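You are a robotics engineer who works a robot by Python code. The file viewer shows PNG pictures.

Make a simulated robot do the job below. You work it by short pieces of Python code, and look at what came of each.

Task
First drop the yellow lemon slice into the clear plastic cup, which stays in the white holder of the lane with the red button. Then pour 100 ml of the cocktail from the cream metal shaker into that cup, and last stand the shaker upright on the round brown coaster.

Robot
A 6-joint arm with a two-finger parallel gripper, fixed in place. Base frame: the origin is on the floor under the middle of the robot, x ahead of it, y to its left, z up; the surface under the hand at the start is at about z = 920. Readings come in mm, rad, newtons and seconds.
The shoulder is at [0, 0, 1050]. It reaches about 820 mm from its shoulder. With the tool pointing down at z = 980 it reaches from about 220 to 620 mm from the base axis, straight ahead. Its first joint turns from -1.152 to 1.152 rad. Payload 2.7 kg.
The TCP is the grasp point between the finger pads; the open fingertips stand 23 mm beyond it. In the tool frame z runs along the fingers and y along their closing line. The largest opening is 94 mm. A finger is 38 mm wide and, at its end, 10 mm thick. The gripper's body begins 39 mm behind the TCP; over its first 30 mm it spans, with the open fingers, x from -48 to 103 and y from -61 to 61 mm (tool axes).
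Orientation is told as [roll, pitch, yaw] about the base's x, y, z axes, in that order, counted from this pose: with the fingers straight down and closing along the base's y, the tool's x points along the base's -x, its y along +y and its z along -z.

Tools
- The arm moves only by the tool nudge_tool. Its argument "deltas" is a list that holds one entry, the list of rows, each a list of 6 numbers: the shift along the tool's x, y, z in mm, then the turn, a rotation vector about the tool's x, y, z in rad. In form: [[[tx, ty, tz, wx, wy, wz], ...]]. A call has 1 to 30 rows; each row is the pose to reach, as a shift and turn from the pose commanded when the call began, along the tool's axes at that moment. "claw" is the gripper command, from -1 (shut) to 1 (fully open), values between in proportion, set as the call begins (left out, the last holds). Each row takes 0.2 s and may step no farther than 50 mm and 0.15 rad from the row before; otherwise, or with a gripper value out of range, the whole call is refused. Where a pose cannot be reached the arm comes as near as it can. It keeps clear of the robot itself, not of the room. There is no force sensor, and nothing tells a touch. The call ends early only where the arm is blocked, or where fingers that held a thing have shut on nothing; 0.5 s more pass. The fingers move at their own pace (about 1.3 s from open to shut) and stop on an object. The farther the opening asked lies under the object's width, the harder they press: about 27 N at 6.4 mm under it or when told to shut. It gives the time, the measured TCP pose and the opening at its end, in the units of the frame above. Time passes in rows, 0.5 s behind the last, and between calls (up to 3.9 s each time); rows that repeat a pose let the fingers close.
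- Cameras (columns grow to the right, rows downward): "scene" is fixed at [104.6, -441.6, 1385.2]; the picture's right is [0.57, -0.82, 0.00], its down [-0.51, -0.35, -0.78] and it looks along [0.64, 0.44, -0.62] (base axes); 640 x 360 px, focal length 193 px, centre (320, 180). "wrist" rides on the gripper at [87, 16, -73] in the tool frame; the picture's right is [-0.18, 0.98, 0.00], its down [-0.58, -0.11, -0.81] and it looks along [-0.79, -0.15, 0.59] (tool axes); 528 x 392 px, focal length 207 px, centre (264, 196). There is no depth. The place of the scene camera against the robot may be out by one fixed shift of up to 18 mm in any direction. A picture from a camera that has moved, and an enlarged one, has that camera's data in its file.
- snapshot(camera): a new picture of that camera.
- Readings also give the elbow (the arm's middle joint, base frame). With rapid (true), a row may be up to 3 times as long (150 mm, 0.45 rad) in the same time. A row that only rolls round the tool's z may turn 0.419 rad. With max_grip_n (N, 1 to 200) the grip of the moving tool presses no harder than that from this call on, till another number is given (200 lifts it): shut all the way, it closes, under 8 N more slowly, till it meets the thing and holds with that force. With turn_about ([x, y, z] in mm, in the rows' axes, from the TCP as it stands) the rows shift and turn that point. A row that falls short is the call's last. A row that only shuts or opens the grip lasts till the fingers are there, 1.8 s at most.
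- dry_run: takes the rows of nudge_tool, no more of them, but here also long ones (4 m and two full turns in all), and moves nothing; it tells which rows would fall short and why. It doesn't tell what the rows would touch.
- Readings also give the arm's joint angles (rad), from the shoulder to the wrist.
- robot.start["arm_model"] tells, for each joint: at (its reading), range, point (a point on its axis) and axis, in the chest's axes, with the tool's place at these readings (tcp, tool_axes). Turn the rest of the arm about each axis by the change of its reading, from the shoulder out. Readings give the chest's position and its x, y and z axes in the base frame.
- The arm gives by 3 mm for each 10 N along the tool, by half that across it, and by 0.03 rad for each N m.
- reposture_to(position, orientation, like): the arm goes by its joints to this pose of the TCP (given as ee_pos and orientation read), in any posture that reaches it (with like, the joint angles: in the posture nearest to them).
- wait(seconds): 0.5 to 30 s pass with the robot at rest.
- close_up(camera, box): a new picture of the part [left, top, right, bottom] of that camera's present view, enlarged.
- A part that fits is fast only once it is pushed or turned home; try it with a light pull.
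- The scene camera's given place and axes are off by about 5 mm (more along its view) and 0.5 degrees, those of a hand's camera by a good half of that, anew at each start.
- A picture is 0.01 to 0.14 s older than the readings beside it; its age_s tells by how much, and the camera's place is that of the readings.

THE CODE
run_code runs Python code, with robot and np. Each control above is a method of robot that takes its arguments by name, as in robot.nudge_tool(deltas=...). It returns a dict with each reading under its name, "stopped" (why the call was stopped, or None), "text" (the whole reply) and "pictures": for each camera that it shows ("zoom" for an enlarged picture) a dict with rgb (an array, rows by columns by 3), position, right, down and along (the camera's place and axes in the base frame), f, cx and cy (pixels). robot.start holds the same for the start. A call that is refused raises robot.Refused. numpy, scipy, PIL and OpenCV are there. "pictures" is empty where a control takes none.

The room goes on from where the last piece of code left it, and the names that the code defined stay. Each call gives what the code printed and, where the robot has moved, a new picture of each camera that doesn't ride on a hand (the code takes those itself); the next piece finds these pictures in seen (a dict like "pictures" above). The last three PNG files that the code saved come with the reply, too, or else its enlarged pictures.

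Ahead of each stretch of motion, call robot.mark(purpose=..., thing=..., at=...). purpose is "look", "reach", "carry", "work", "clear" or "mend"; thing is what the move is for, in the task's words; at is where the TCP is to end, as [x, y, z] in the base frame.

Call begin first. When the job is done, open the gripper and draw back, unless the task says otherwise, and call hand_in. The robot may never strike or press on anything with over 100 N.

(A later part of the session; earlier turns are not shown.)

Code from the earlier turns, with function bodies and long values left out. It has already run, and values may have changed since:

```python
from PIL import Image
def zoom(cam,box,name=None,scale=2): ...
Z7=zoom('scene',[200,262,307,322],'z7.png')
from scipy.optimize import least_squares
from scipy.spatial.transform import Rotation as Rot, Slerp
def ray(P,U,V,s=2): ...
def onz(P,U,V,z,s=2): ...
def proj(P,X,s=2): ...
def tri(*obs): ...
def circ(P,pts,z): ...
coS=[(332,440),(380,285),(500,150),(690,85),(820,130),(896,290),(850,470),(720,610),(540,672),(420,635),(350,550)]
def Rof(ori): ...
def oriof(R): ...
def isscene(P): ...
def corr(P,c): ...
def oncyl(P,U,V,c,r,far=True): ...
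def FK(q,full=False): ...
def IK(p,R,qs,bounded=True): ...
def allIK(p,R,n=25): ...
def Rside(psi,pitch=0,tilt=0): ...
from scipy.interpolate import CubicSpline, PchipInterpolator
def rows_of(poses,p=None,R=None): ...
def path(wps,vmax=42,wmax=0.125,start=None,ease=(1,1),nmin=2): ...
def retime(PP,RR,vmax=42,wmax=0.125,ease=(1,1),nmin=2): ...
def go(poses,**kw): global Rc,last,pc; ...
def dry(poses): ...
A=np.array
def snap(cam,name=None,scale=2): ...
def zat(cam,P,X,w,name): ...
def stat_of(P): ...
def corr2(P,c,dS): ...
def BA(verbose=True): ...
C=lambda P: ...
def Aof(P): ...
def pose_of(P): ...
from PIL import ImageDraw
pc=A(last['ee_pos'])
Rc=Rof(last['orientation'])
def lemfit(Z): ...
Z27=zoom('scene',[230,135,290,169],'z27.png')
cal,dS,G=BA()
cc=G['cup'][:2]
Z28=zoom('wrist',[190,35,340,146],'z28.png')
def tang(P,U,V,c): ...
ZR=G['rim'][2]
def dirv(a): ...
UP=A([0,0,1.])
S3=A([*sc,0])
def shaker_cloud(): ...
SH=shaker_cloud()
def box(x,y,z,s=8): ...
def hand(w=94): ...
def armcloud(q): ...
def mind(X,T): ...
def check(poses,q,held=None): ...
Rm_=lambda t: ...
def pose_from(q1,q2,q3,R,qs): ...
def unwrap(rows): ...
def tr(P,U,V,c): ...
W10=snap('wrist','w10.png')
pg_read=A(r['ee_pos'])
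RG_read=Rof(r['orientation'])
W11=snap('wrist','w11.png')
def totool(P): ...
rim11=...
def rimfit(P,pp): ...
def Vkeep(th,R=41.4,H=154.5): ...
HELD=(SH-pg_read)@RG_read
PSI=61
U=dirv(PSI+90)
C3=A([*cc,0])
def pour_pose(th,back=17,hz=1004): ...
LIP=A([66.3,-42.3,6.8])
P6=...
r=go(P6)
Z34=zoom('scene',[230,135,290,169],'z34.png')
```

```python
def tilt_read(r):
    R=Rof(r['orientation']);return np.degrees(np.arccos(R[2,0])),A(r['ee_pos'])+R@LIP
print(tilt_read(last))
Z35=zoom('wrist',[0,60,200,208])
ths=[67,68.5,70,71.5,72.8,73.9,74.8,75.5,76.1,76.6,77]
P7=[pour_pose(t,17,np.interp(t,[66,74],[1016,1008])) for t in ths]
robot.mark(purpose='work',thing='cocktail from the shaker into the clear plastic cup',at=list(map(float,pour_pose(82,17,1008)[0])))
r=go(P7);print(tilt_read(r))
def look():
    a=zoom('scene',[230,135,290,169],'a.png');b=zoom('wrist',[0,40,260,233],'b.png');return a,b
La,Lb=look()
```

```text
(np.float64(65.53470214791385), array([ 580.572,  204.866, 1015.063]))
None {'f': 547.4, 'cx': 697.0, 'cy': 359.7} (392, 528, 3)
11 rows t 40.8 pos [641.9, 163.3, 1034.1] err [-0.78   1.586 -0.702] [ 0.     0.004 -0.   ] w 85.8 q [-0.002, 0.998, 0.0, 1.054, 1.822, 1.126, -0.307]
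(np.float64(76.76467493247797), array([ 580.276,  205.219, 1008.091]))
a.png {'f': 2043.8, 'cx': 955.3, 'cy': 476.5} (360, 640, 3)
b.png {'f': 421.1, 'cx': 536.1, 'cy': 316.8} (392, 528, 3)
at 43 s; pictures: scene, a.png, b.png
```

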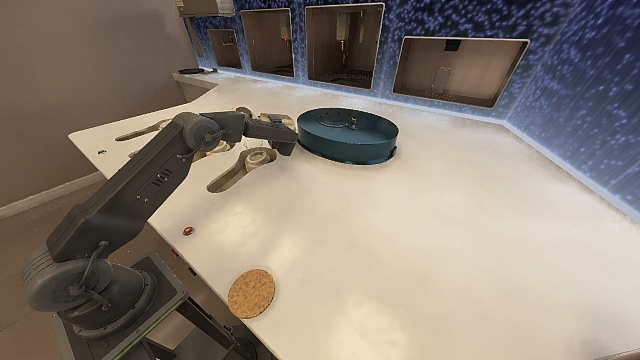

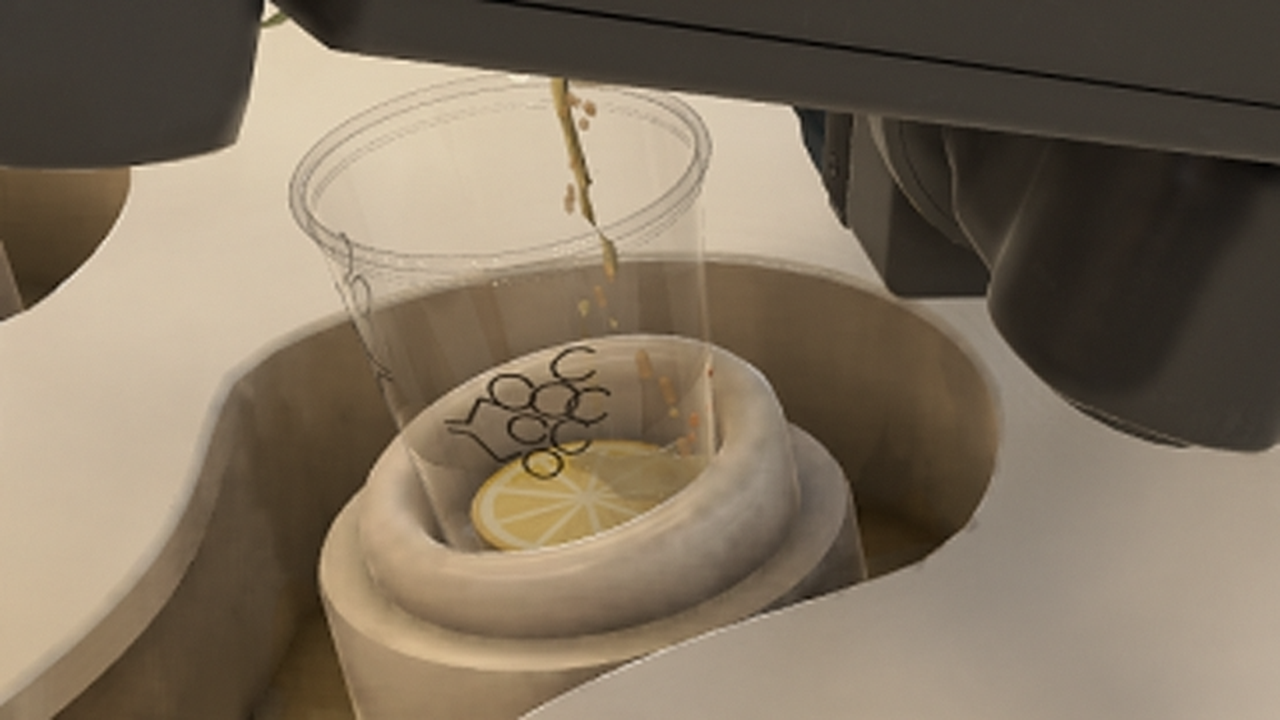

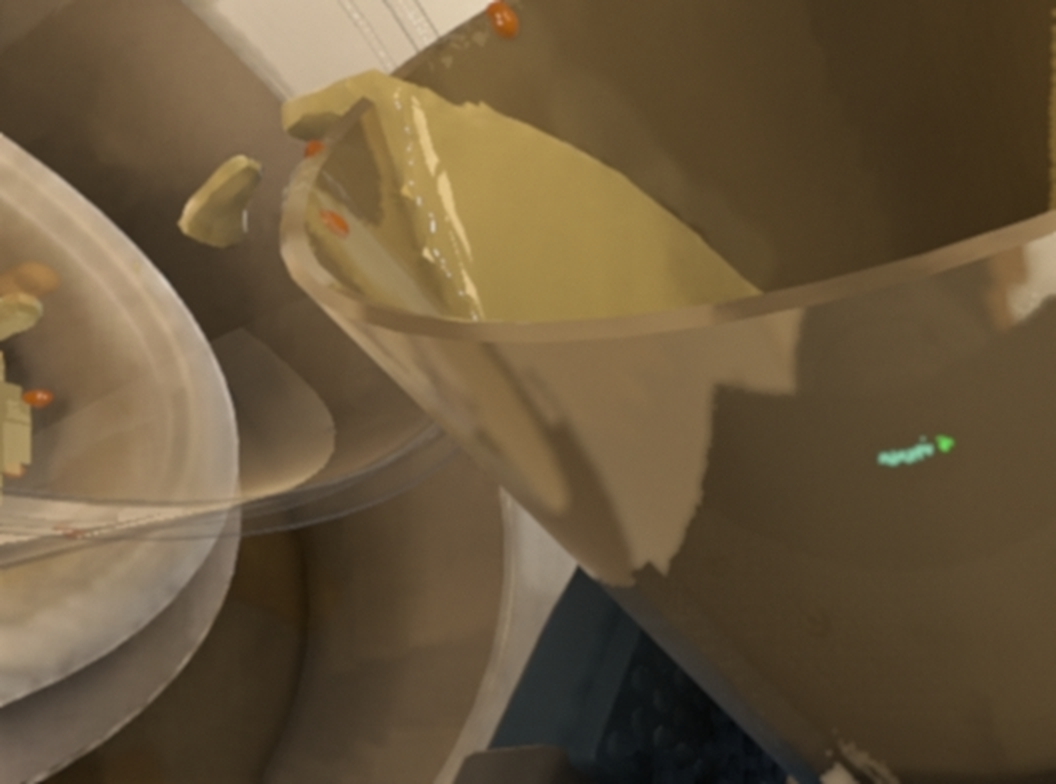

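```python
P8=[pour_pose(t,b,1008) for t,b in zip(np.linspace(77,80,11)[1:],np.linspace(17,11,11)[1:])]
check(P8[-1:],A(last['joint angles']),HELD)
r=go(P8);print(tilt_read(r))
La,Lb=look()
```

```text
0 [ 636.  165. 1039.] [-0.    0.97  1.09  1.83  1.13 -0.38] 0.0 held cup 16.4 teal 47.0 z 62.5 fore 101 cup 14.8 teal 103.1 z 56
10 rows t 49.5 pos [634.6, 168.1, 1037.5] err [-1.54   2.761 -1.144] [ 0.006  0.002 -0.002] w 85.8 q [-0.007, 0.97, 0.0, 1.103, 1.84, 1.127, -0.386]
(np.float64(79.74405546715828), array([ 574.375,  209.532, 1007.709]))
a.png {'f': 2043.8, 'cx': 955.3, 'cy': 476.5} (360, 640, 3)
b.png {'f': 421.1, 'cx': 536.1, 'cy': 316.8} (392, 528, 3)
at 51 s; pictures: scene, a.png, b.png
```

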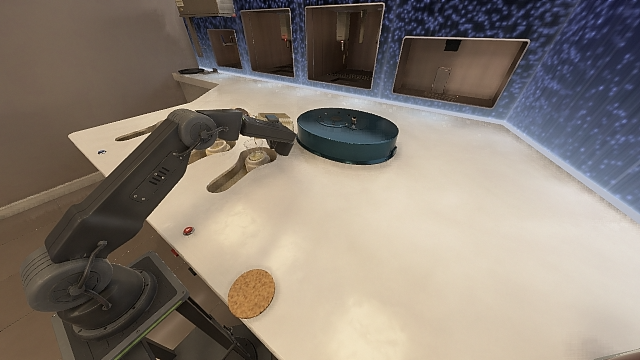

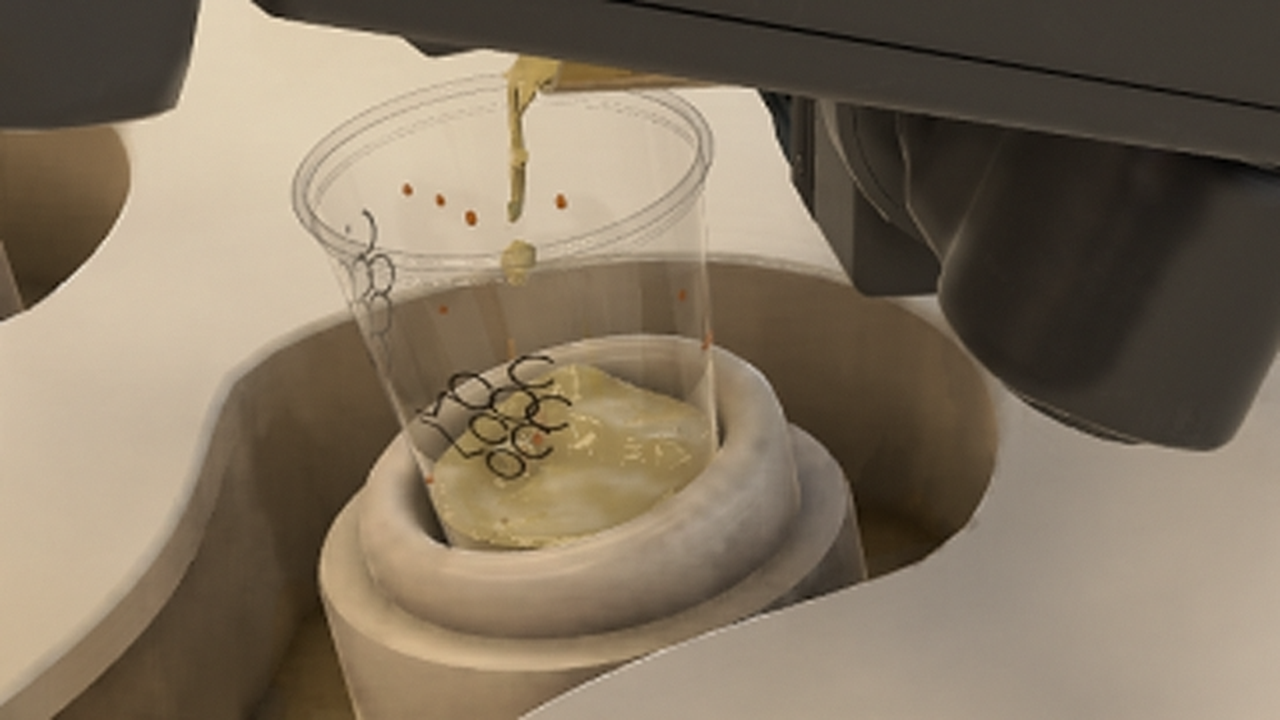

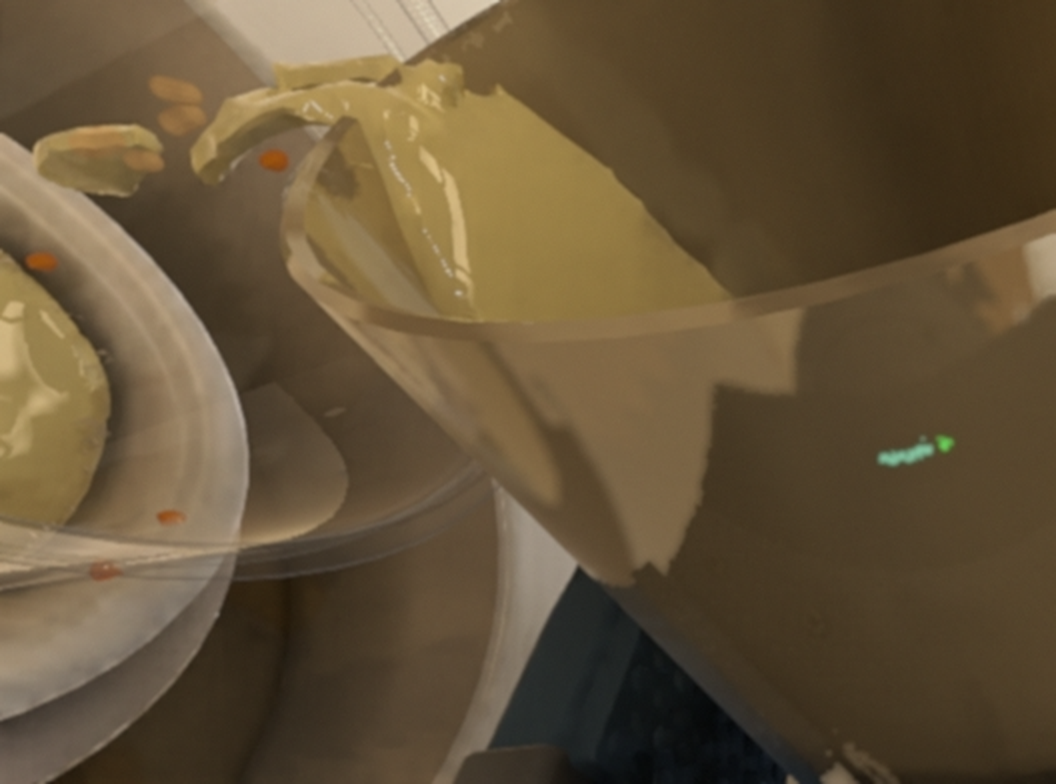

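```python
ZB=898.0
def rin(z): return 27.6+0.122*(z-898)
def Vcup(z): a,b=rin(ZB),rin(z);return np.pi/3*(z-ZB)*(a*a+a*b+b*b)/1000
def overlay(P,name,zs=(920,935),c=None):
    im=Image.fromarray(P['rgb']);im=im.resize((im.width*2,im.height*2),Image.LANCZOS);d=ImageDraw.Draw(im)
    c=C3 if c is None else A([*c,0])
    for z,col in zip(zs,('red','blue','green')):
        for x in proj(C(P),[c+rin(z)*dirv(a)+z*UP for a in range(0,360,6)]): d.ellipse([x[0]-1,x[1]-1,x[0]+1,x[1]+1],fill=col)
    im.save(name)
La1,Lb1=La,Lb
La,Lb=look();overlay(La,'a.png');overlay(Lb,'b.png')
print([(z,round(Vcup(z))) for z in range(915,945,3)])
```

```text
a.png {'f': 2043.8, 'cx': 955.3, 'cy': 476.5} (360, 640, 3)
b.png {'f': 421.1, 'cx': 536.1, 'cy': 316.8} (392, 528, 3)
[(915, 44), (918, 52), (921, 61), (924, 70), (927, 79), (930, 88), (933, 97), (936, 107), (939, 117), (942, 127)]
at 57 s; pictures: a.png, b.png
```

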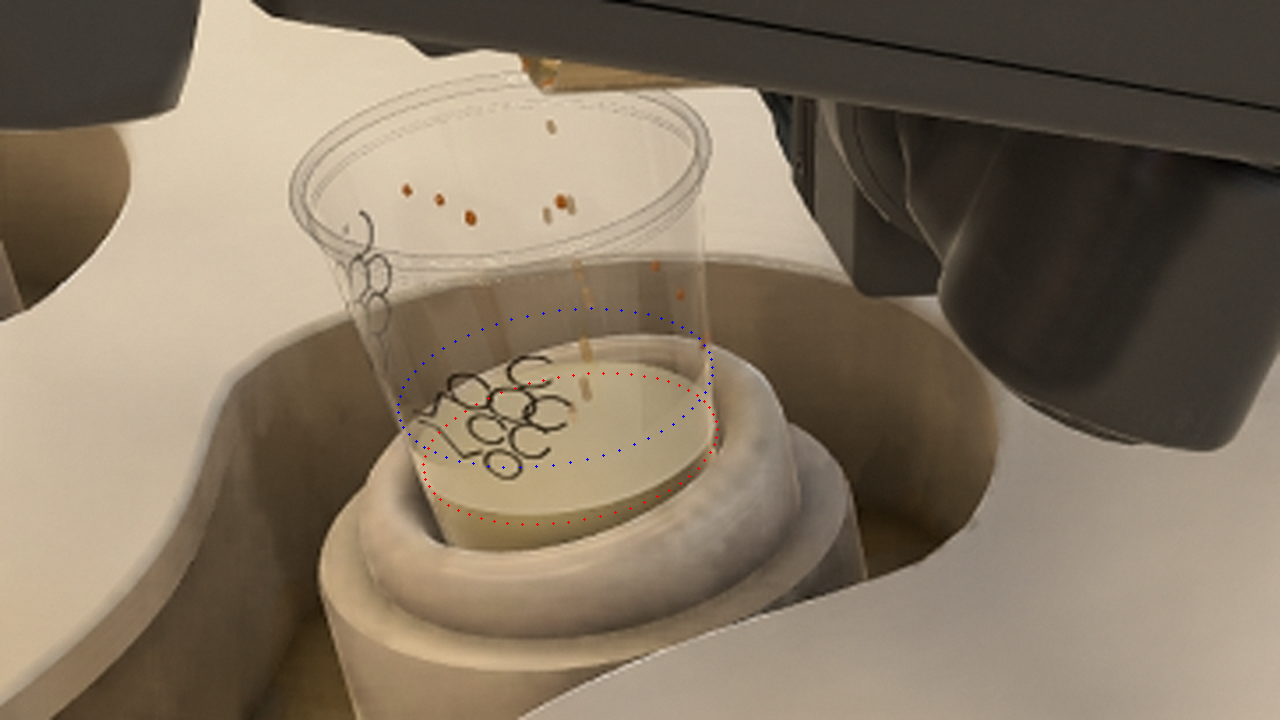

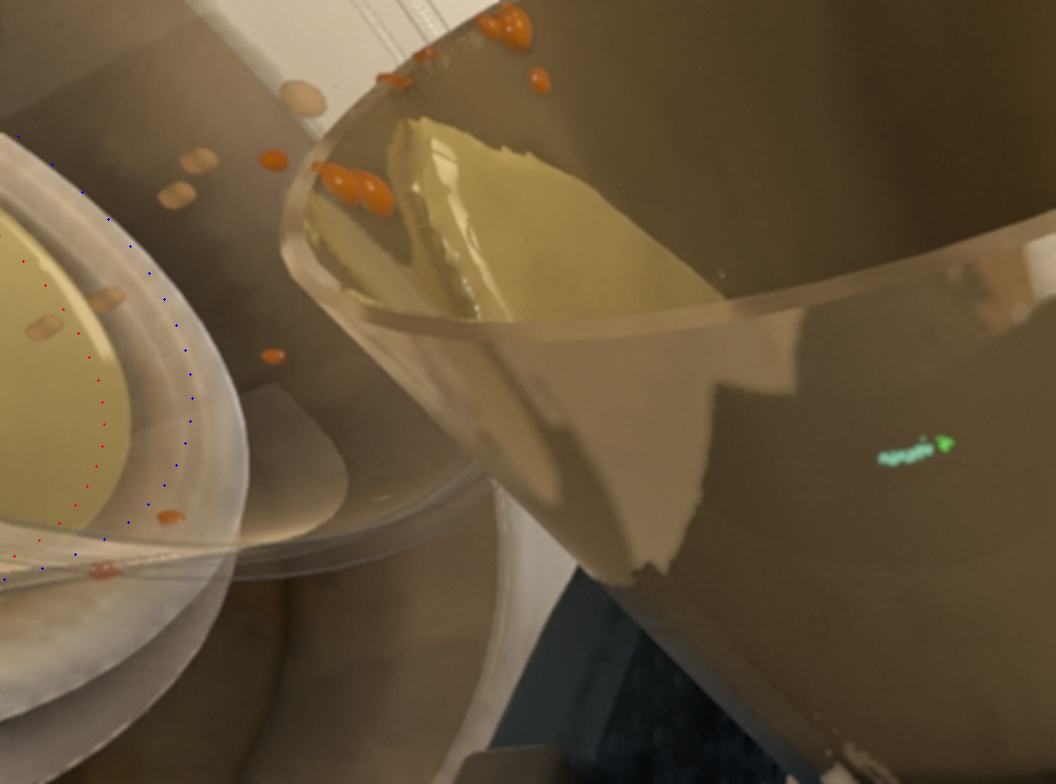

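```python
def level(P,pp,rf=rin,free=False):
    Q=C(P)
    def f(x): return [np.linalg.norm(onz(Q,u,v,x[0])[:2]-cc)-(x[1] if free else rf(x[0])) for u,v in pp]
    r=least_squares(f,[920,30] if free else [920]);return r.x,r.fun
print('level',level(La,[(450,503),(500,513),(550,513),(620,499),(680,470),(620,359),(560,366),(680,368)],free=True))
print('wrist',level(Lb,[(0,205),(60,265),(110,340),(131,410),(115,490),(85,527)]))
print('floor',level(Z27,[(600,464),(545,474),(660,470),(478,510)],rf=lambda z:25.6),level(Z27,[(600,464),(545,474),(660,470),(478,510)],rf=lambda z:27.3))
lp=[(307,400),(350,275),(510,200),(660,262),(709,400),(665,520),(510,594),(360,528)]
ls=[(472,512),(500,470),(560,445),(620,439),(680,455),(495,546)]
for z in (902,905,908): print(z,circ(C(Z28),lp,z),circ(C(Z34),ls,z))
def shvol(P,pp):
    Q=totool(P);p,R=pose_of(P);up=R[2];out=[]
    for u,v in pp:
        o,d=ray(Q,u,v);c=A([-0.6,7]);a=d[1:]@d[1:];b=2*d[1:]@(o[1:]-c);k=(o[1:]-c)@(o[1:]-c)-41.4**2
        X=o+d*(-b+np.sqrt(b*b-4*a*k))/(2*a);h=up@(X-A([66.9,-42,7]));th=np.degrees(np.arccos(up[0]))
        s=np.linspace(0,82.8,1000);w=2*np.sqrt(np.maximum(41.4**2-(s-41.4)**2,0))
        V=np.trapezoid(w*np.clip(154.5+h/up[0]-s*np.tan(np.radians(th)),0,154.5),s)/1000
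        out.append((X.round(1),round(h,1),round(th,2),round(V)))
    return out
print(*shvol(Lb,[(530,155),(600,190),(660,240),(725,298)]),sep='\n')
print(*shvol(Lb1,[(540,115),(610,168),(670,232),(730,298)]),sep='\n')
```

```text
level (array([923.055,  31.102]), array([ 1.101,  0.212, -0.193, -0.546, -0.689,  0.27 , -1.436,  1.281]))
wrist (array([924.449]), array([-0.175, -0.252, -0.185,  0.131,  0.552,  0.619]))
floor (array([925.707]), array([-6.122, -5.688,  4.78 ,  9.452])) (array([926.794]), array([-6.022, -5.635,  4.633,  9.205]))
902 (array([570.586, 210.344,  25.222]), np.float64(0.3392052884383219)) (array([570.941, 220.095,  23.944]), np.float64(0.23929571336835664))
905 (array([569.151, 210.942,  24.809]), np.float64(0.3336520375077612)) (array([568.093, 215.949,  23.794]), np.float64(0.2378048040383618))
908 (array([567.716, 211.541,  24.396]), np.float64(0.3280987867304539)) (array([565.245, 211.802,  23.645]), np.float64(0.23631389463649555))
(array([ 57.3, -40.8,  16.9]), np.float64(-0.5), np.float64(79.81), 97)
(array([ 51.2, -39.3,  21.8]), np.float64(-0.1), np.float64(79.81), 101)
(array([ 43.7, -37.9,  24.9]), np.float64(-0.1), np.float64(79.81), 101)
(array([ 33.8, -36.1,  28.3]), np.float64(-0.0), np.float64(79.81), 101)
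(array([ 59.3, -39.7,  20.5]), np.float64(0.9), np.float64(79.81), 110)
(array([ 52.2, -38.3,  24.2]), np.float64(1.1), np.float64(79.81), 112)
(array([ 43.7, -37.1,  26.5]), np.float64(0.7), np.float64(79.81), 108)
(array([ 33.4, -35.8,  28.8]), np.float64(0.2), np.float64(79.81), 104)
at 57 s; pictures: none, as the robot has not moved
```

```python
P9=[pour_pose(t,11,1007) for t in np.linspace(80,82.7,10)[1:]]
r=go(P9);print(tilt_read(r))
r=robot.wait(seconds=3);print(tilt_read(r),r['time_s'])
La2,Lb2=La,Lb
La,Lb=look();overlay(La,'a.png',(930,935.5));overlay(Lb,'b.png',(930,935.5))
```

```text
9 rows t 60.8 pos [634.3, 167.1, 1040.1] err [-0.527  1.033 -0.933] [-0.     0.001 -0.003] w 85.8 q [-0.01, 0.962, 0.0, 1.107, 1.834, 1.121, -0.428]
(np.float64(82.66614022232547), array([ 575.46 ,  207.684, 1006.604]))
(np.float64(82.66614022232547), array([ 575.56 ,  207.584, 1006.504])) 64.1
a.png {'f': 2043.8, 'cx': 955.3, 'cy': 476.5} (360, 640, 3)
b.png {'f': 421.1, 'cx': 536.1, 'cy': 316.8} (392, 528, 3)
at 66 s; pictures: scene, a.png, b.png
```

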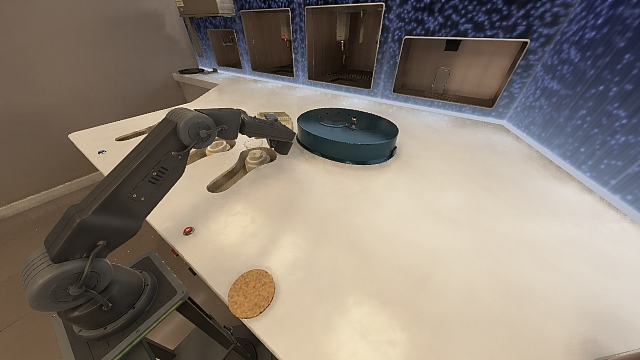

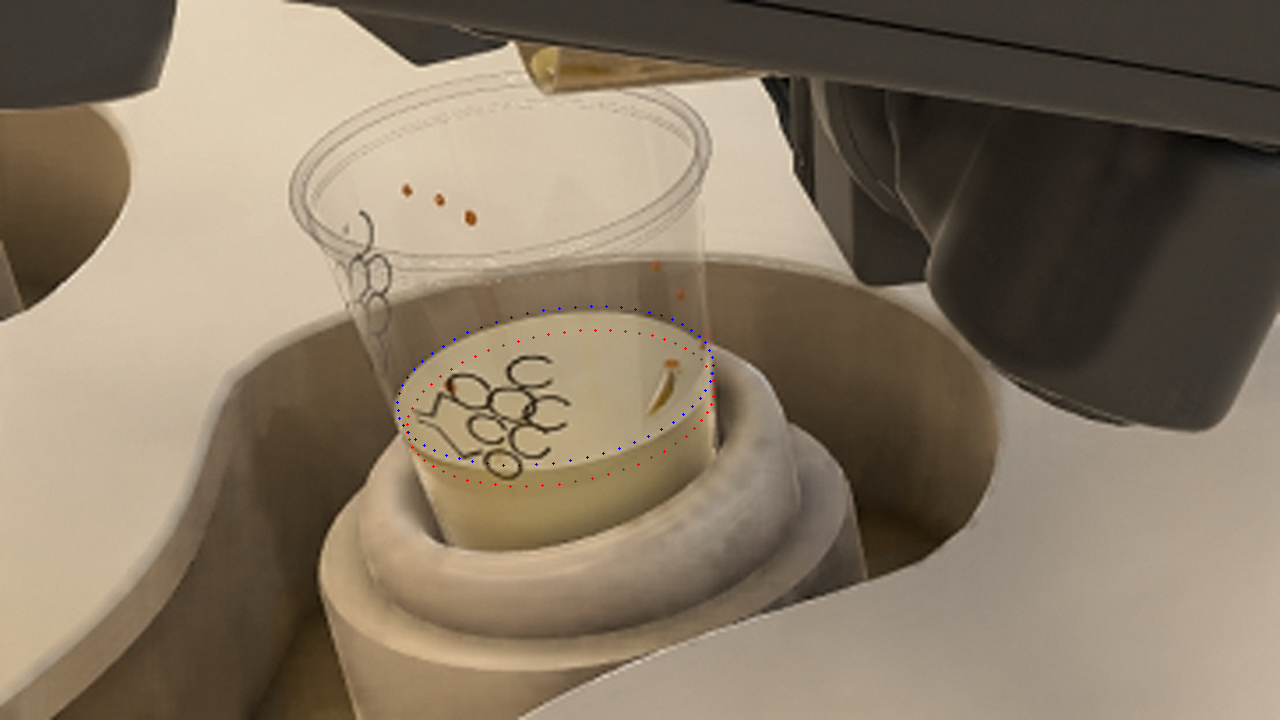

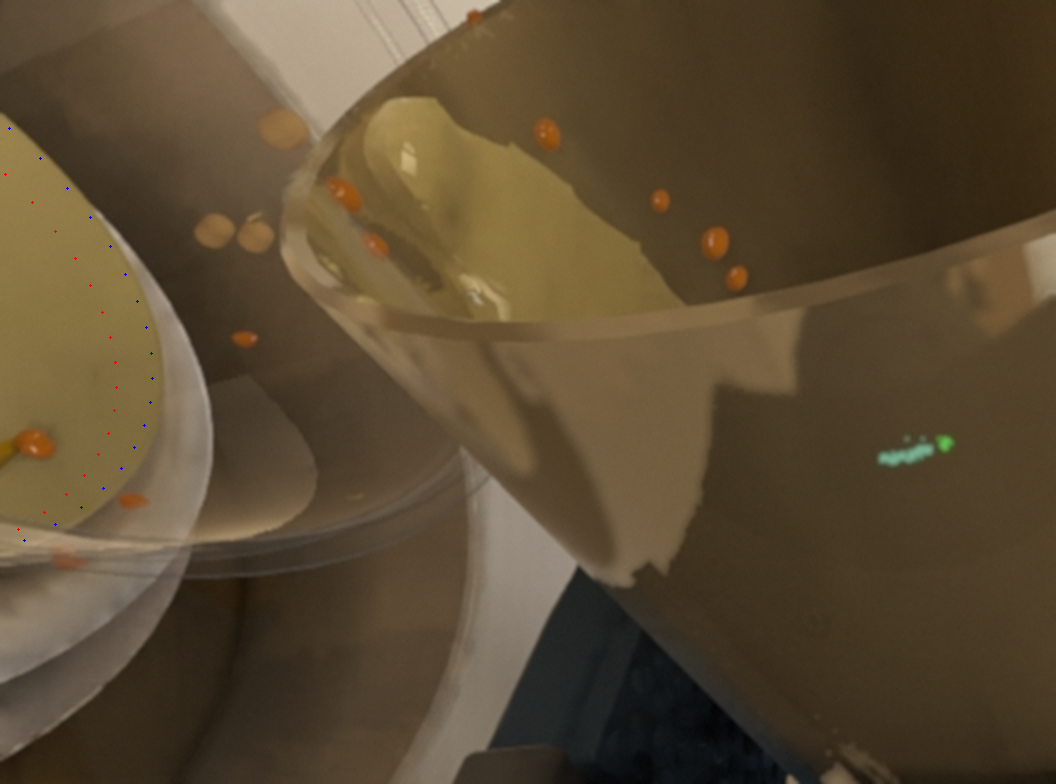

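```python
print(*shvol(Lb,[(512,146),(575,190),(638,243),(686,303)]),sep='\n')
La,Lb=look();overlay(La,'a.png',(934,));overlay(Lb,'b.png',(935.5,))
```

```text
(array([ 58.8, -41.1,  15.7]), np.float64(-0.2), np.float64(82.55), 63)
(array([ 52.7, -40.2,  19.2]), np.float64(-0.1), np.float64(82.55), 64)
(array([ 45. , -39. ,  22.4]), np.float64(0.0), np.float64(82.55), 65)
(array([ 36.5, -38.5,  23.7]), np.float64(-0.5), np.float64(82.55), 60)
a.png {'f': 2043.8, 'cx': 955.3, 'cy': 476.5} (360, 640, 3)
b.png {'f': 421.1, 'cx': 536.1, 'cy': 316.8} (392, 528, 3)
at 71 s; pictures: a.png, b.png
```

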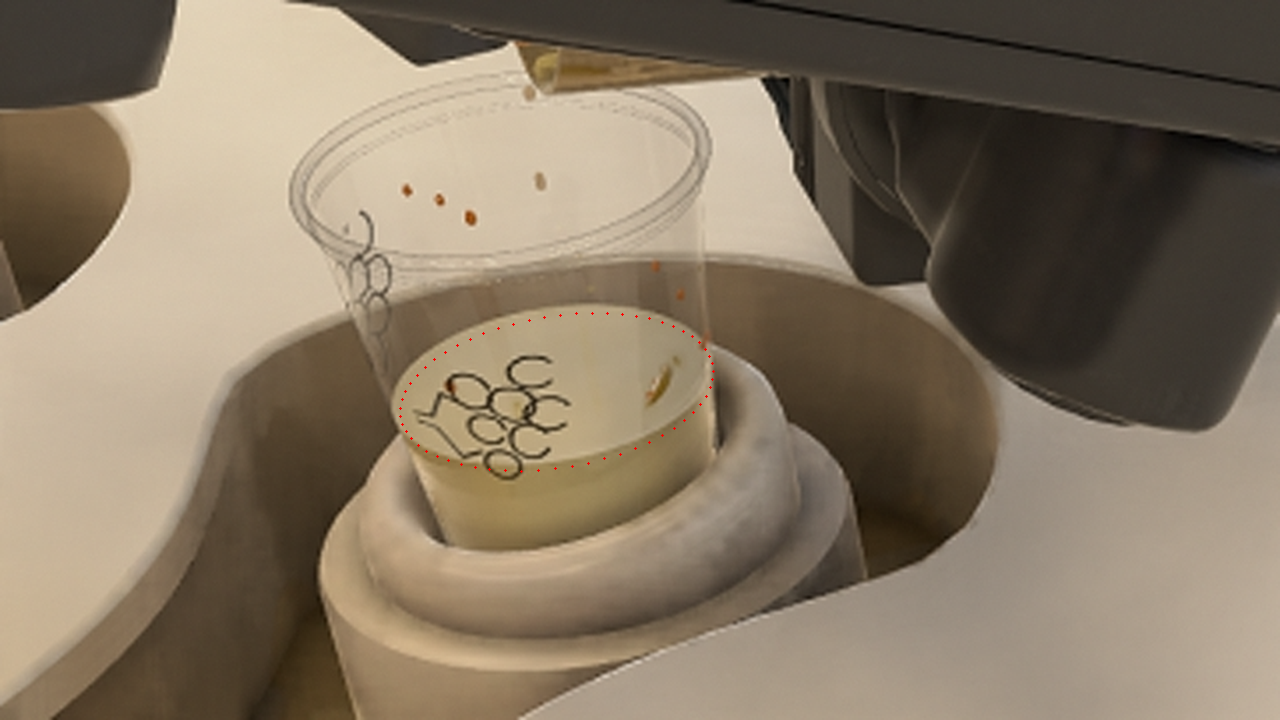

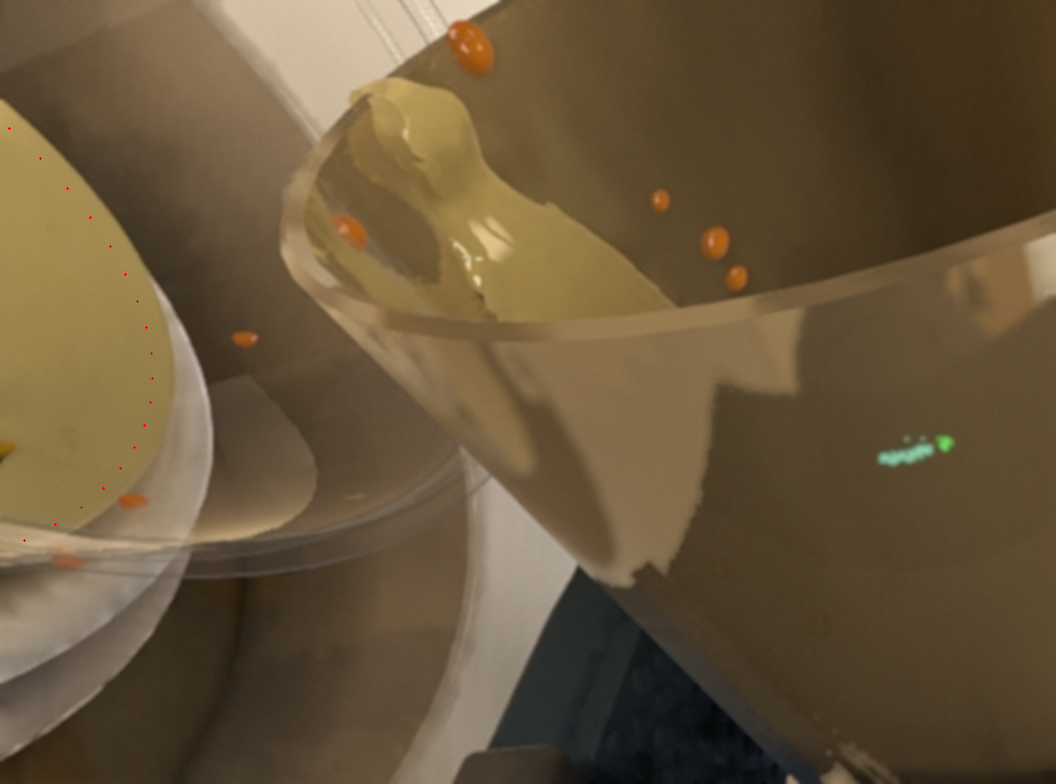

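```python
robot.mark(purpose='work',thing='cocktail from the shaker into the clear plastic cup',at=list(map(float,pour_pose(64,15,1020)[0])))
r=go([pour_pose(t,b,h) for t,b,h in [(80,11,1008),(76,12,1010),(71.5,13,1013),(67,14,1017),(64,15,1020)]]);print(tilt_read(r))
La,Lb=look();overlay(La,'a.png',(937,));overlay(Lb,'b.png',(937,))
```

```text
5 rows t 73.4 pos [642.1, 161.9, 1028.1] err [-2.344  1.164 -1.355] [ 0.004  0.001 -0.001] w 85.8 q [0.0, 1.012, 0.0, 1.054, 1.833, 1.131, -0.098]
(np.float64(63.815828762521384), array([ 577.103,  205.845, 1019.416]))
a.png {'f': 2043.8, 'cx': 955.3, 'cy': 476.5} (360, 640, 3)
b.png {'f': 421.1, 'cx': 536.1, 'cy': 316.8} (392, 528, 3)
at 74 s; pictures: scene, a.png, b.png
```

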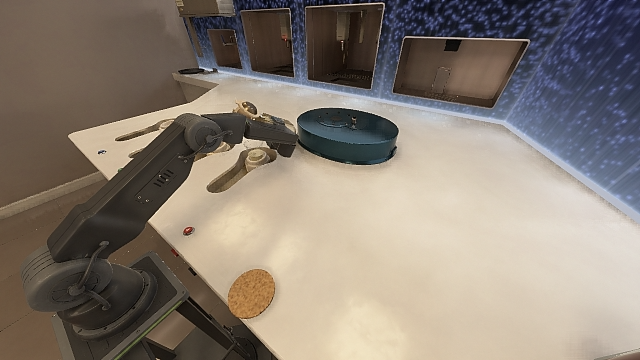

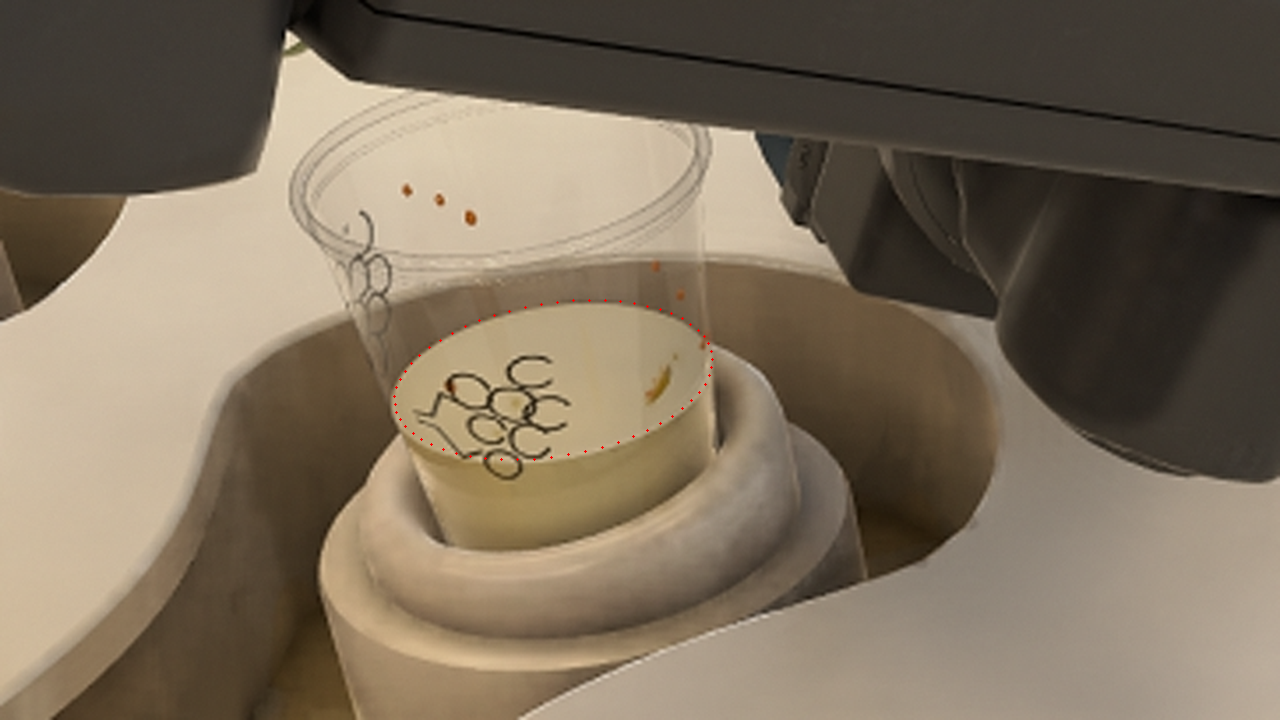

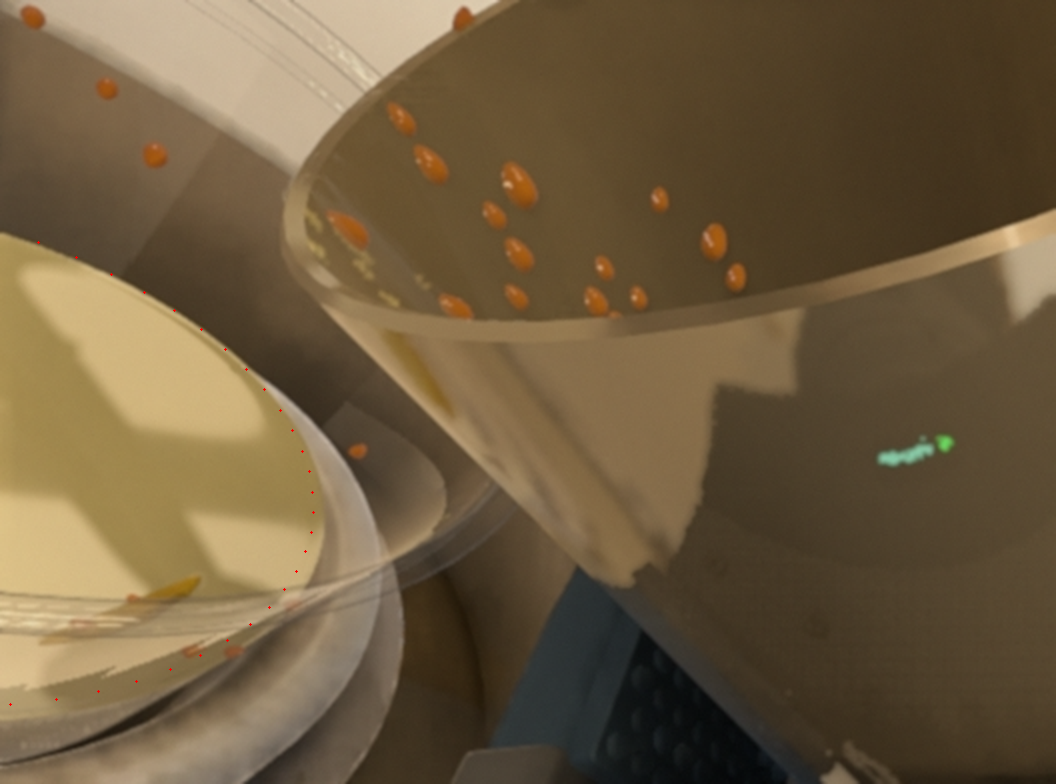

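```python
CO=A([*circ(C(Z7),coS,925)[0][:2],0]);print(CO)
PSC=-112;Rp=Rside(PSC);OFF=17
place=CO-(OFF+6.8)*dirv(PSC)+(1012+5.4)*UP
qh,e=IK(place+25*UP,Rp,A([0.27,0.5,0,2.22,1.88,-1.7,2.75]));print(qh,e,IK(place,Rp,qh),IK(place-80*dirv(PSC),Rp,qh))
K=[(pc,(PSI,64)),(pour_pose(48,20,1066)[0],(PSI,48)),(A([648,140,1120.]),(56,20))]
q=A([0.013,0.89,0,1.0,1.745,1.089,1.208])
for q1,q2,phi,psi in [(0.05,0.78,0.12,38),(0.08,0.73,0.03,18),(0.10,0.69,0.002,2),(0.12,0.65,0.002,-14),(0.14,0.58,0.04,-34),(0.18,0.40,0.27,-68),(0.21,0.24,0.68,-98),(0.235,0.24,1.0,-110)]:
    p,q=pose_from(q1,q2,1.571+phi-q2,Rside(psi),q);K.append((p,(psi,0)));print(p.round(),q)
K.append((place+25*UP,(PSC,0)))
KP=A([k[0] for k in K]);KA=A([k[1] for k in K],float)
s=np.r_[0,np.cumsum(np.maximum(np.linalg.norm(np.diff(KP,axis=0),axis=1)/40,np.linalg.norm(np.diff(KA,axis=0),axis=1)/7.2))]
ss=np.linspace(0,s[-1],800);PP=PchipInterpolator(s,KP)(ss);AA=PchipInterpolator(s,KA)(ss)
P10=retime(PP,Rot.from_matrix([Rside(a,0,t) for a,t in AA]),vmax=42,wmax=0.13)
check(P10,A(last['joint angles']),HELD)
print(robot.dry_run(deltas=[unwrap(rows_of(P10[:25]+P10[25:][::-1][::3][::-1][-5:]))])['text'])
```

```text
[ 174.309 -221.37     0.   ]
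[ 0.193  0.346  0.     2.365  1.745 -1.65   2.718] 1.6567854351459503e-11 (array([ 0.194,  0.448,  0.   ,  2.358,  1.751, -1.633,  2.812]), np.float64(1.5305076211101418e-13)) (array([-0.054,  0.484,  0.   ,  2.272,  1.98 , -1.731,  2.789]), np.float64(3.8022211553025614e-13))
[ 696.   85. 1199.] [0.05  0.78  0.    0.911 1.709 0.722 1.388]
[ 716.   12. 1240.] [0.08  0.73  0.    0.871 1.644 0.395 1.492]
[ 715.  -48. 1258.] [0.1   0.69  0.    0.883 1.588 0.135 1.553]
[ 699. -107. 1266.] [ 0.12   0.65   0.     0.923  1.553 -0.124  1.589]
[ 655. -172. 1269.] [ 0.14   0.58   0.     1.031  1.488 -0.455  1.663]
[ 509. -249. 1229.] [ 0.18   0.4    0.     1.441  1.404 -1.03   1.888]
[ 308. -243. 1137.] [ 0.21   0.24   0.     2.011  1.527 -1.516  2.252]
[ 194. -217. 1074.] [ 0.235  0.24   0.     2.331  1.667 -1.632  2.574]
0 [ 645.  161. 1033.] [ 0.    1.01  1.04  1.82  1.13 -0.04] 0.0 held cup 23.3 teal 29.6 z 33.0 fore 102 cup 7.9 teal 85.9 z 51
1 [ 647.  160. 1039.] [0.   1.   1.03 1.81 1.12 0.07] 0.0 held cup 31.9 teal 28.1 z 35.0 fore 102 cup 13.2 teal 84.6 z 59
2 [ 648.  159. 1051.] [0.   0.99 1.02 1.8  1.12 0.23] 0.0 held cup 43.8 teal 28.6 z 40.7 fore 102 cup 25.1 teal 85.0 z 73
3 [ 648.  157. 1065.] [0.01 0.96 1.02 1.79 1.11 0.38] 0.0 held cup 53.5 teal 32.4 z 50.1 fore 101 cup 34.4 teal 88.8 z 87
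4 [ 648.  153. 1081.] [0.01 0.92 1.03 1.78 1.09 0.53] 0.0 held cup 60.9 teal 37.7 z 63.0 fore 101 cup 48.5 teal 95.5 z 103
5 [ 648.  147. 1099.] [0.02 0.88 1.05 1.78 1.07 0.67] 0.0 held cup 65.7 teal 44.9 z 79.3 fore 100 cup 69.4 teal 104.9 z 121
6 [ 648.  140. 1119.] [0.02 0.84 1.07 1.78 1.04 0.82] 0.0 held cup 67.9 teal 54.2 z 99.4 fore 99 cup 94.6 teal 117.2 z 143
7 [ 654.  131. 1140.] [0.03 0.8  1.06 1.77 0.99 0.98] 0.0 held cup 80.1 teal 61.2 z 121.5 fore 98 cup 122.1 teal 127.4 z 165
8 [ 667.  119. 1159.] [0.04 0.79 1.02 1.76 0.91 1.14] 0.0 held cup 101.5 teal 67.1 z 143.9 fore 97 cup 147.2 teal 135.0 z 188
9 [ 683.  103. 1180.] [0.04 0.79 0.96 1.74 0.82 1.29] 0.0 held cup 128.9 teal 80.4 z 167.8 fore 96 cup 172.4 teal 144.3 z 212
10 [ 697.   81. 1202.] [0.05 0.78 0.91 1.71 0.7  1.4 ] 0.0 held cup 161.5 teal 98.9 z 191.3 fore 96 cup 200.8 teal 158.4 z 235
11 [ 708.   55. 1220.] [0.06 0.76 0.88 1.68 0.58 1.44] 0.0 held cup 191.9 teal 116.0 z 208.5 fore 96 cup 226.3 teal 171.9 z 252
12 [ 714.   28. 1233.] [0.07 0.74 0.87 1.65 0.46 1.48] 0.0 held cup 219.5 teal 122.2 z 222.1 fore 96 cup 248.9 teal 184.6 z 266
13 [ 716.    1. 1244.] [0.08 0.72 0.88 1.64 0.34 1.5 ] 0.0 held cup 243.5 teal 123.8 z 232.9 fore 96 cup 267.4 teal 196.9 z 277
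14 [ 715.  -27. 1253.] [0.1  0.7  0.89 1.62 0.23 1.52] 0.0 held cup 266.8 teal 131.8 z 241.7 fore 96 cup 283.7 teal 207.5 z 285
15 [ 714.  -55. 1259.] [0.1  0.69 0.88 1.57 0.1  1.58] 0.0 held cup 289.0 teal 139.2 z 248.0 fore 96 cup 298.4 teal 215.0 z 292
16 [ 708.  -82. 1264.] [0.13 0.67 0.9  1.74 0.   1.4 ] 0.0 held cup 309.4 teal 145.7 z 252.7 fore 96 cup 312.1 teal 220.2 z 296
17 [ 698. -109. 1267.] [ 0.12  0.65  0.93  1.55 -0.14  1.59] 0.0 held cup 327.7 teal 159.5 z 255.5 fore 96 cup 323.7 teal 224.4 z 299
18 [ 685. -135. 1268.] [ 0.13  0.63  0.96  1.52 -0.26  1.62] 0.0 held cup 344.9 teal 164.2 z 256.9 fore 96 cup 326.4 teal 228.4 z 301
19 [ 667. -159. 1269.] [ 0.14  0.6   1.    1.5  -0.38  1.65] 0.0 held cup 360.8 teal 166.6 z 257.7 fore 96 cup 329.0 teal 233.7 z 301
20 [ 646. -180. 1269.] [ 0.14  0.57  1.05  1.48 -0.5   1.67] 0.0 held cup 374.3 teal 170.2 z 257.5 fore 96 cup 330.1 teal 240.3 z 301
21 [ 620. -201. 1264.] [ 0.15  0.53  1.12  1.45 -0.62  1.72] 0.0 held cup 386.7 teal 180.0 z 252.9 fore 96 cup 330.3 teal 247.3 z 297
22 [ 590. -222. 1256.] [ 0.16  0.49  1.21  1.42 -0.75  1.77] 0.0 held cup 398.5 teal 199.3 z 244.6 fore 96 cup 329.6 teal 253.1 z 288
23 [ 556. -239. 1245.] [ 0.18  0.45  1.31  1.41 -0.87  1.82] 0.0 held cup 408.9 teal 224.5 z 233.7 fore 96 cup 327.6 teal 264.2 z 277
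24 [ 518. -248. 1232.] [ 0.18  0.41  1.42  1.4  -1.    1.88] 0.0 held cup 414.8 teal 249.0 z 221.1 fore 97 cup 322.6 teal 279.9 z 265
25 [ 479. -249. 1218.] [ 0.17  0.37  1.53  1.41 -1.13  1.93] 0.0 held cup 415.5 teal 275.3 z 207.1 fore 97 cup 314.3 teal 296.4 z 251
26 [ 441. -248. 1202.] [ 0.17  0.33  1.64  1.43 -1.24  1.99] 0.0 held cup 418.0 teal 303.3 z 191.0 fore 97 cup 307.9 teal 311.9 z 235
27 [ 403. -247. 1185.] [ 0.18  0.3   1.75  1.45 -1.34  2.06] 0.0 held cup 423.4 teal 332.8 z 173.6 fore 98 cup 304.2 teal 327.2 z 217
28 [ 366. -246. 1166.] [ 0.19  0.27  1.85  1.48 -1.42  2.13] 0.0 held cup 431.4 teal 363.7 z 155.3 fore 95 cup 303.8 teal 345.1 z 199
29 [ 329. -244. 1148.] [ 0.2   0.25  1.95  1.51 -1.49  2.21] 0.0 held cup 442.4 teal 395.7 z 136.6 fore 88 cup 306.7 teal 365.7 z 180
30 [ 292. -242. 1129.] [ 0.22  0.23  2.05  1.54 -1.54  2.29] 0.0 held cup 455.9 teal 429.0 z 118.3 fore 83 cup 313.3 teal 387.7 z 162
31 [ 254. -237. 1113.] [ 0.23  0.21  2.16  1.58 -1.58  2.37] 0.0 held cup 470.5 teal 463.0 z 102.1 fore 78 cup 323.0 teal 408.8 z 146
32 [ 217. -228. 1095.] [ 0.24  0.2   2.26  1.62 -1.61  2.47] 0.0 held cup 484.0 teal 493.4 z 83.8 fore 75 cup 331.9 teal 430.1 z 128
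33 [ 193. -217. 1072.] [ 0.23  0.25  2.33  1.67 -1.63  2.58] 0.0 held cup 490.5 teal 510.9 z 60.8 fore 75 cup 333.5 teal 442.3 z 105
34 [ 186. -205. 1052.] [ 0.21  0.31  2.36  1.72 -1.65  2.67] 0.0 held cup 487.2 teal 514.2 z 41.3 fore 77 cup 327.7 teal 444.7 z 85
35 [ 183. -199. 1042.] [ 0.19  0.35  2.36  1.74 -1.65  2.72] 0.0 held cup 484.3 teal 514.6 z 31.3 fore 78 cup 324.0 teal 445.1 z 75
every row is in reach
at 74 s; pictures: scene
```

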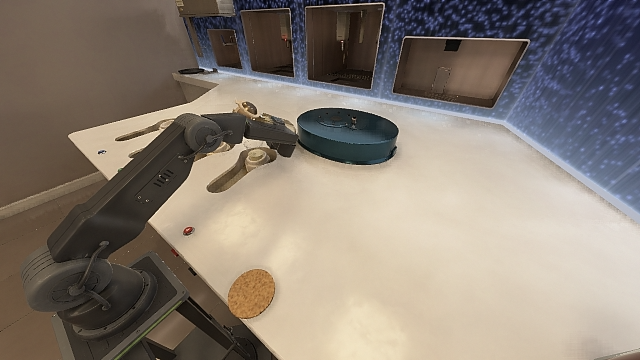

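```python
PP2=PP.copy();PP2[:,2]+=5*np.interp(ss,[0,0.6,3,6],[0,1,1,0])
RR=Rot.from_matrix([Rside(a,0,t) for a,t in AA])
isp=int(np.argmax(AA[:,0]<-50))
Pa=retime(PP2[:isp+1],RR[:isp+1],vmax=42,wmax=0.13)
q=A(last['joint angles']);o=[]
for p,R in Pa: q,e=IK(p,R,q);o.append(q[4:].round(2))
print(A(o).T)
t=robot.dry_run(deltas=[unwrap(rows_of(Pa+P10[26::3]))])['text'];print(len(Pa),t)
robot.mark(purpose='carry',thing='cream metal shaker',at=list(map(float,place)))
if t.startswith('every'):
    r=go(Pa)
    W13=snap('wrist','w13.png');Z36=zoom('scene',[205,127,312,187],'z36.png')
```

```text
[[ 1.82  1.81  1.79  1.78  1.78  1.78  1.78  1.77  1.76  1.73  1.7   1.68  1.65  1.64  1.62  1.56  1.67  1.55  1.52  1.5   1.48  1.45  1.44  1.43]
 [ 1.13  1.12  1.12  1.11  1.09  1.07  1.04  0.99  0.91  0.82  0.7   0.58  0.46  0.34  0.22  0.09 -0.01 -0.14 -0.27 -0.39 -0.51 -0.62 -0.69 -0.72]
 [-0.03  0.08  0.24  0.39  0.54  0.68  0.83  0.98  1.14  1.3   1.4   1.44  1.48  1.5   1.52  1.58  1.47  1.59  1.63  1.65  1.68  1.71  1.74  1.76]]
24 every row is in reach
24 rows t 79.3 pos [595.5, -217.8, 1256.4] err [-0.93   0.176 -1.194] [ 0.008 -0.002 -0.   ] w 85.8 q [0.162, 0.497, 0.0, 1.201, 1.431, -0.719, 1.768]
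z36.png {'f': 1154.6, 'cx': 687.9, 'cy': 317.6} (360, 640, 3)
at 79 s; pictures: scene, w13.png, z36.png
```

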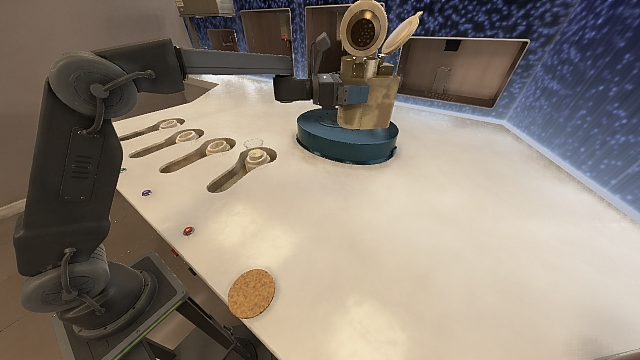

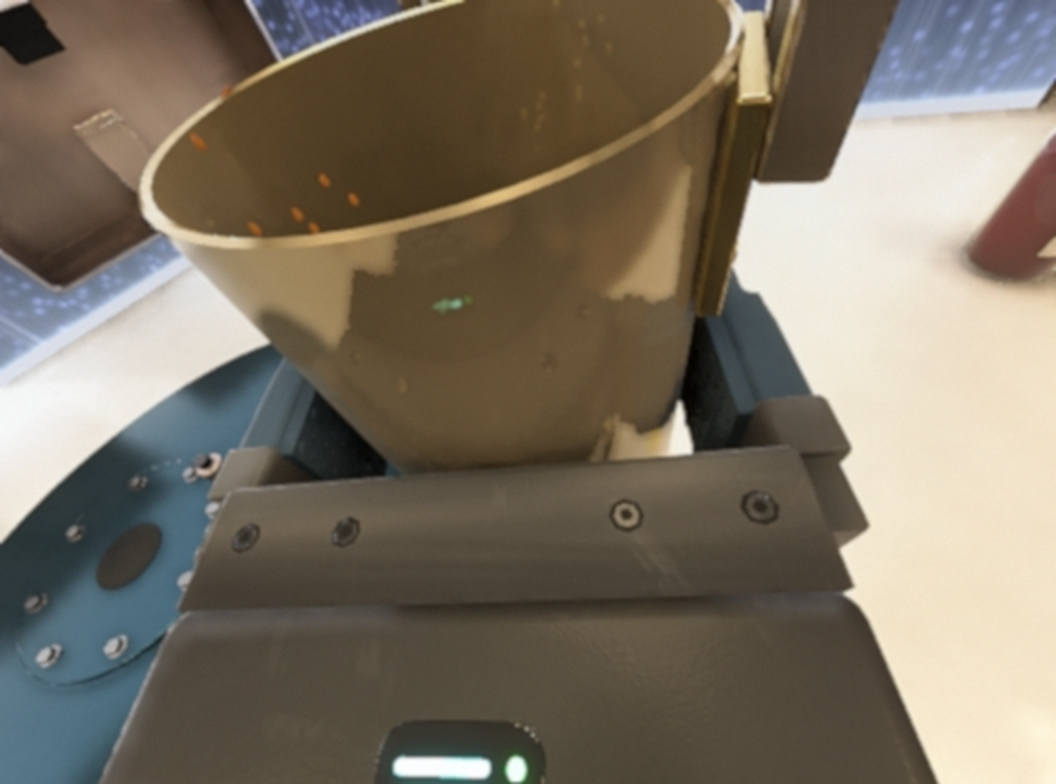

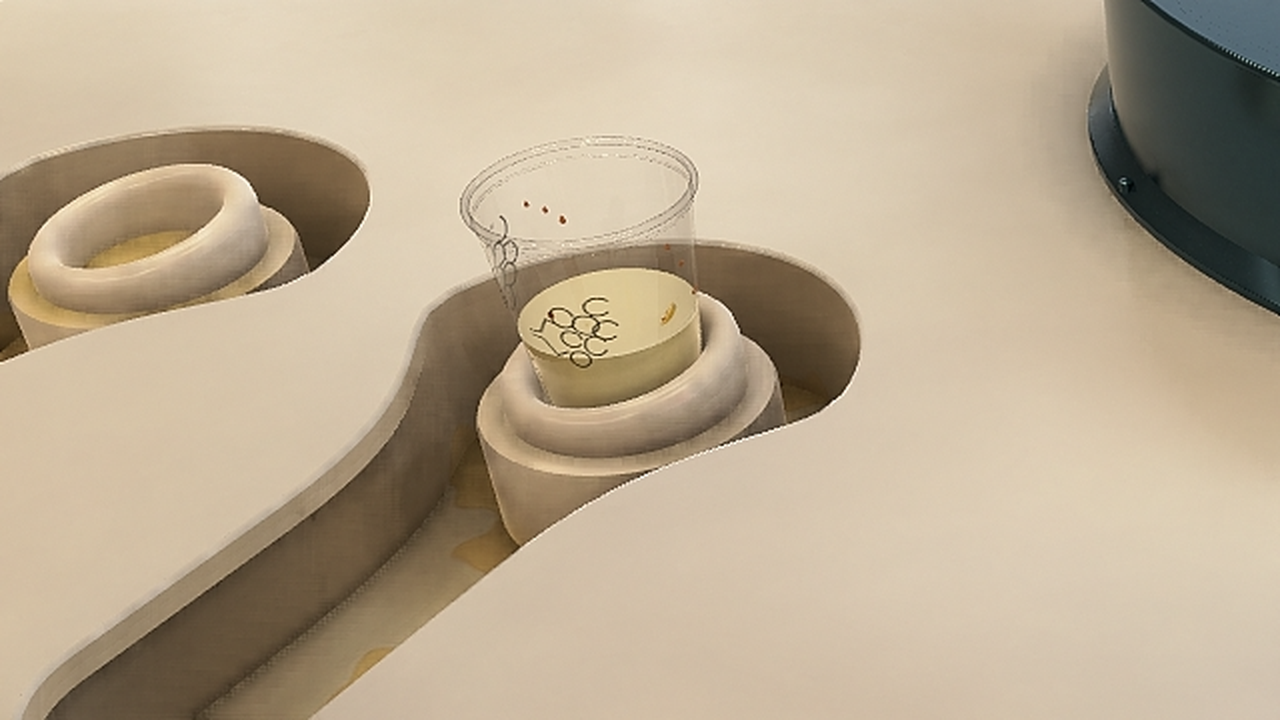

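```python
Z37=zoom('scene',[300,55,440,135],'z37.png')
Pb=retime(PP2[isp:],RR[isp:],vmax=40,wmax=0.125)
t=robot.dry_run(deltas=[rows_of(Pb+[(place,Rp)])])['text'];print(len(Pb),t)
if t.startswith('every'):
    r=go(Pb)
    W14=snap('wrist','w14.png');Z38=zoom('scene',[80,190,380,360],'z38.png')
```

```text
z37.png {'f': 868.6, 'cx': 95.0, 'cy': 562.5} (360, 640, 3)
15 every row is in reach
15 rows t 82.7 pos [181.8, -198.4, 1042.9] err [-1.424  0.903  0.5  ] [ 0.004 -0.007 -0.001] w 85.8 q [0.192, 0.337, 0.0, 2.368, 1.747, -1.644, 2.717]
z38.png {'f': 408.8, 'cx': 510.6, 'cy': -21.2} (360, 640, 3)
at 83 s; pictures: scene, z37.png, w14.png, z38.png
```

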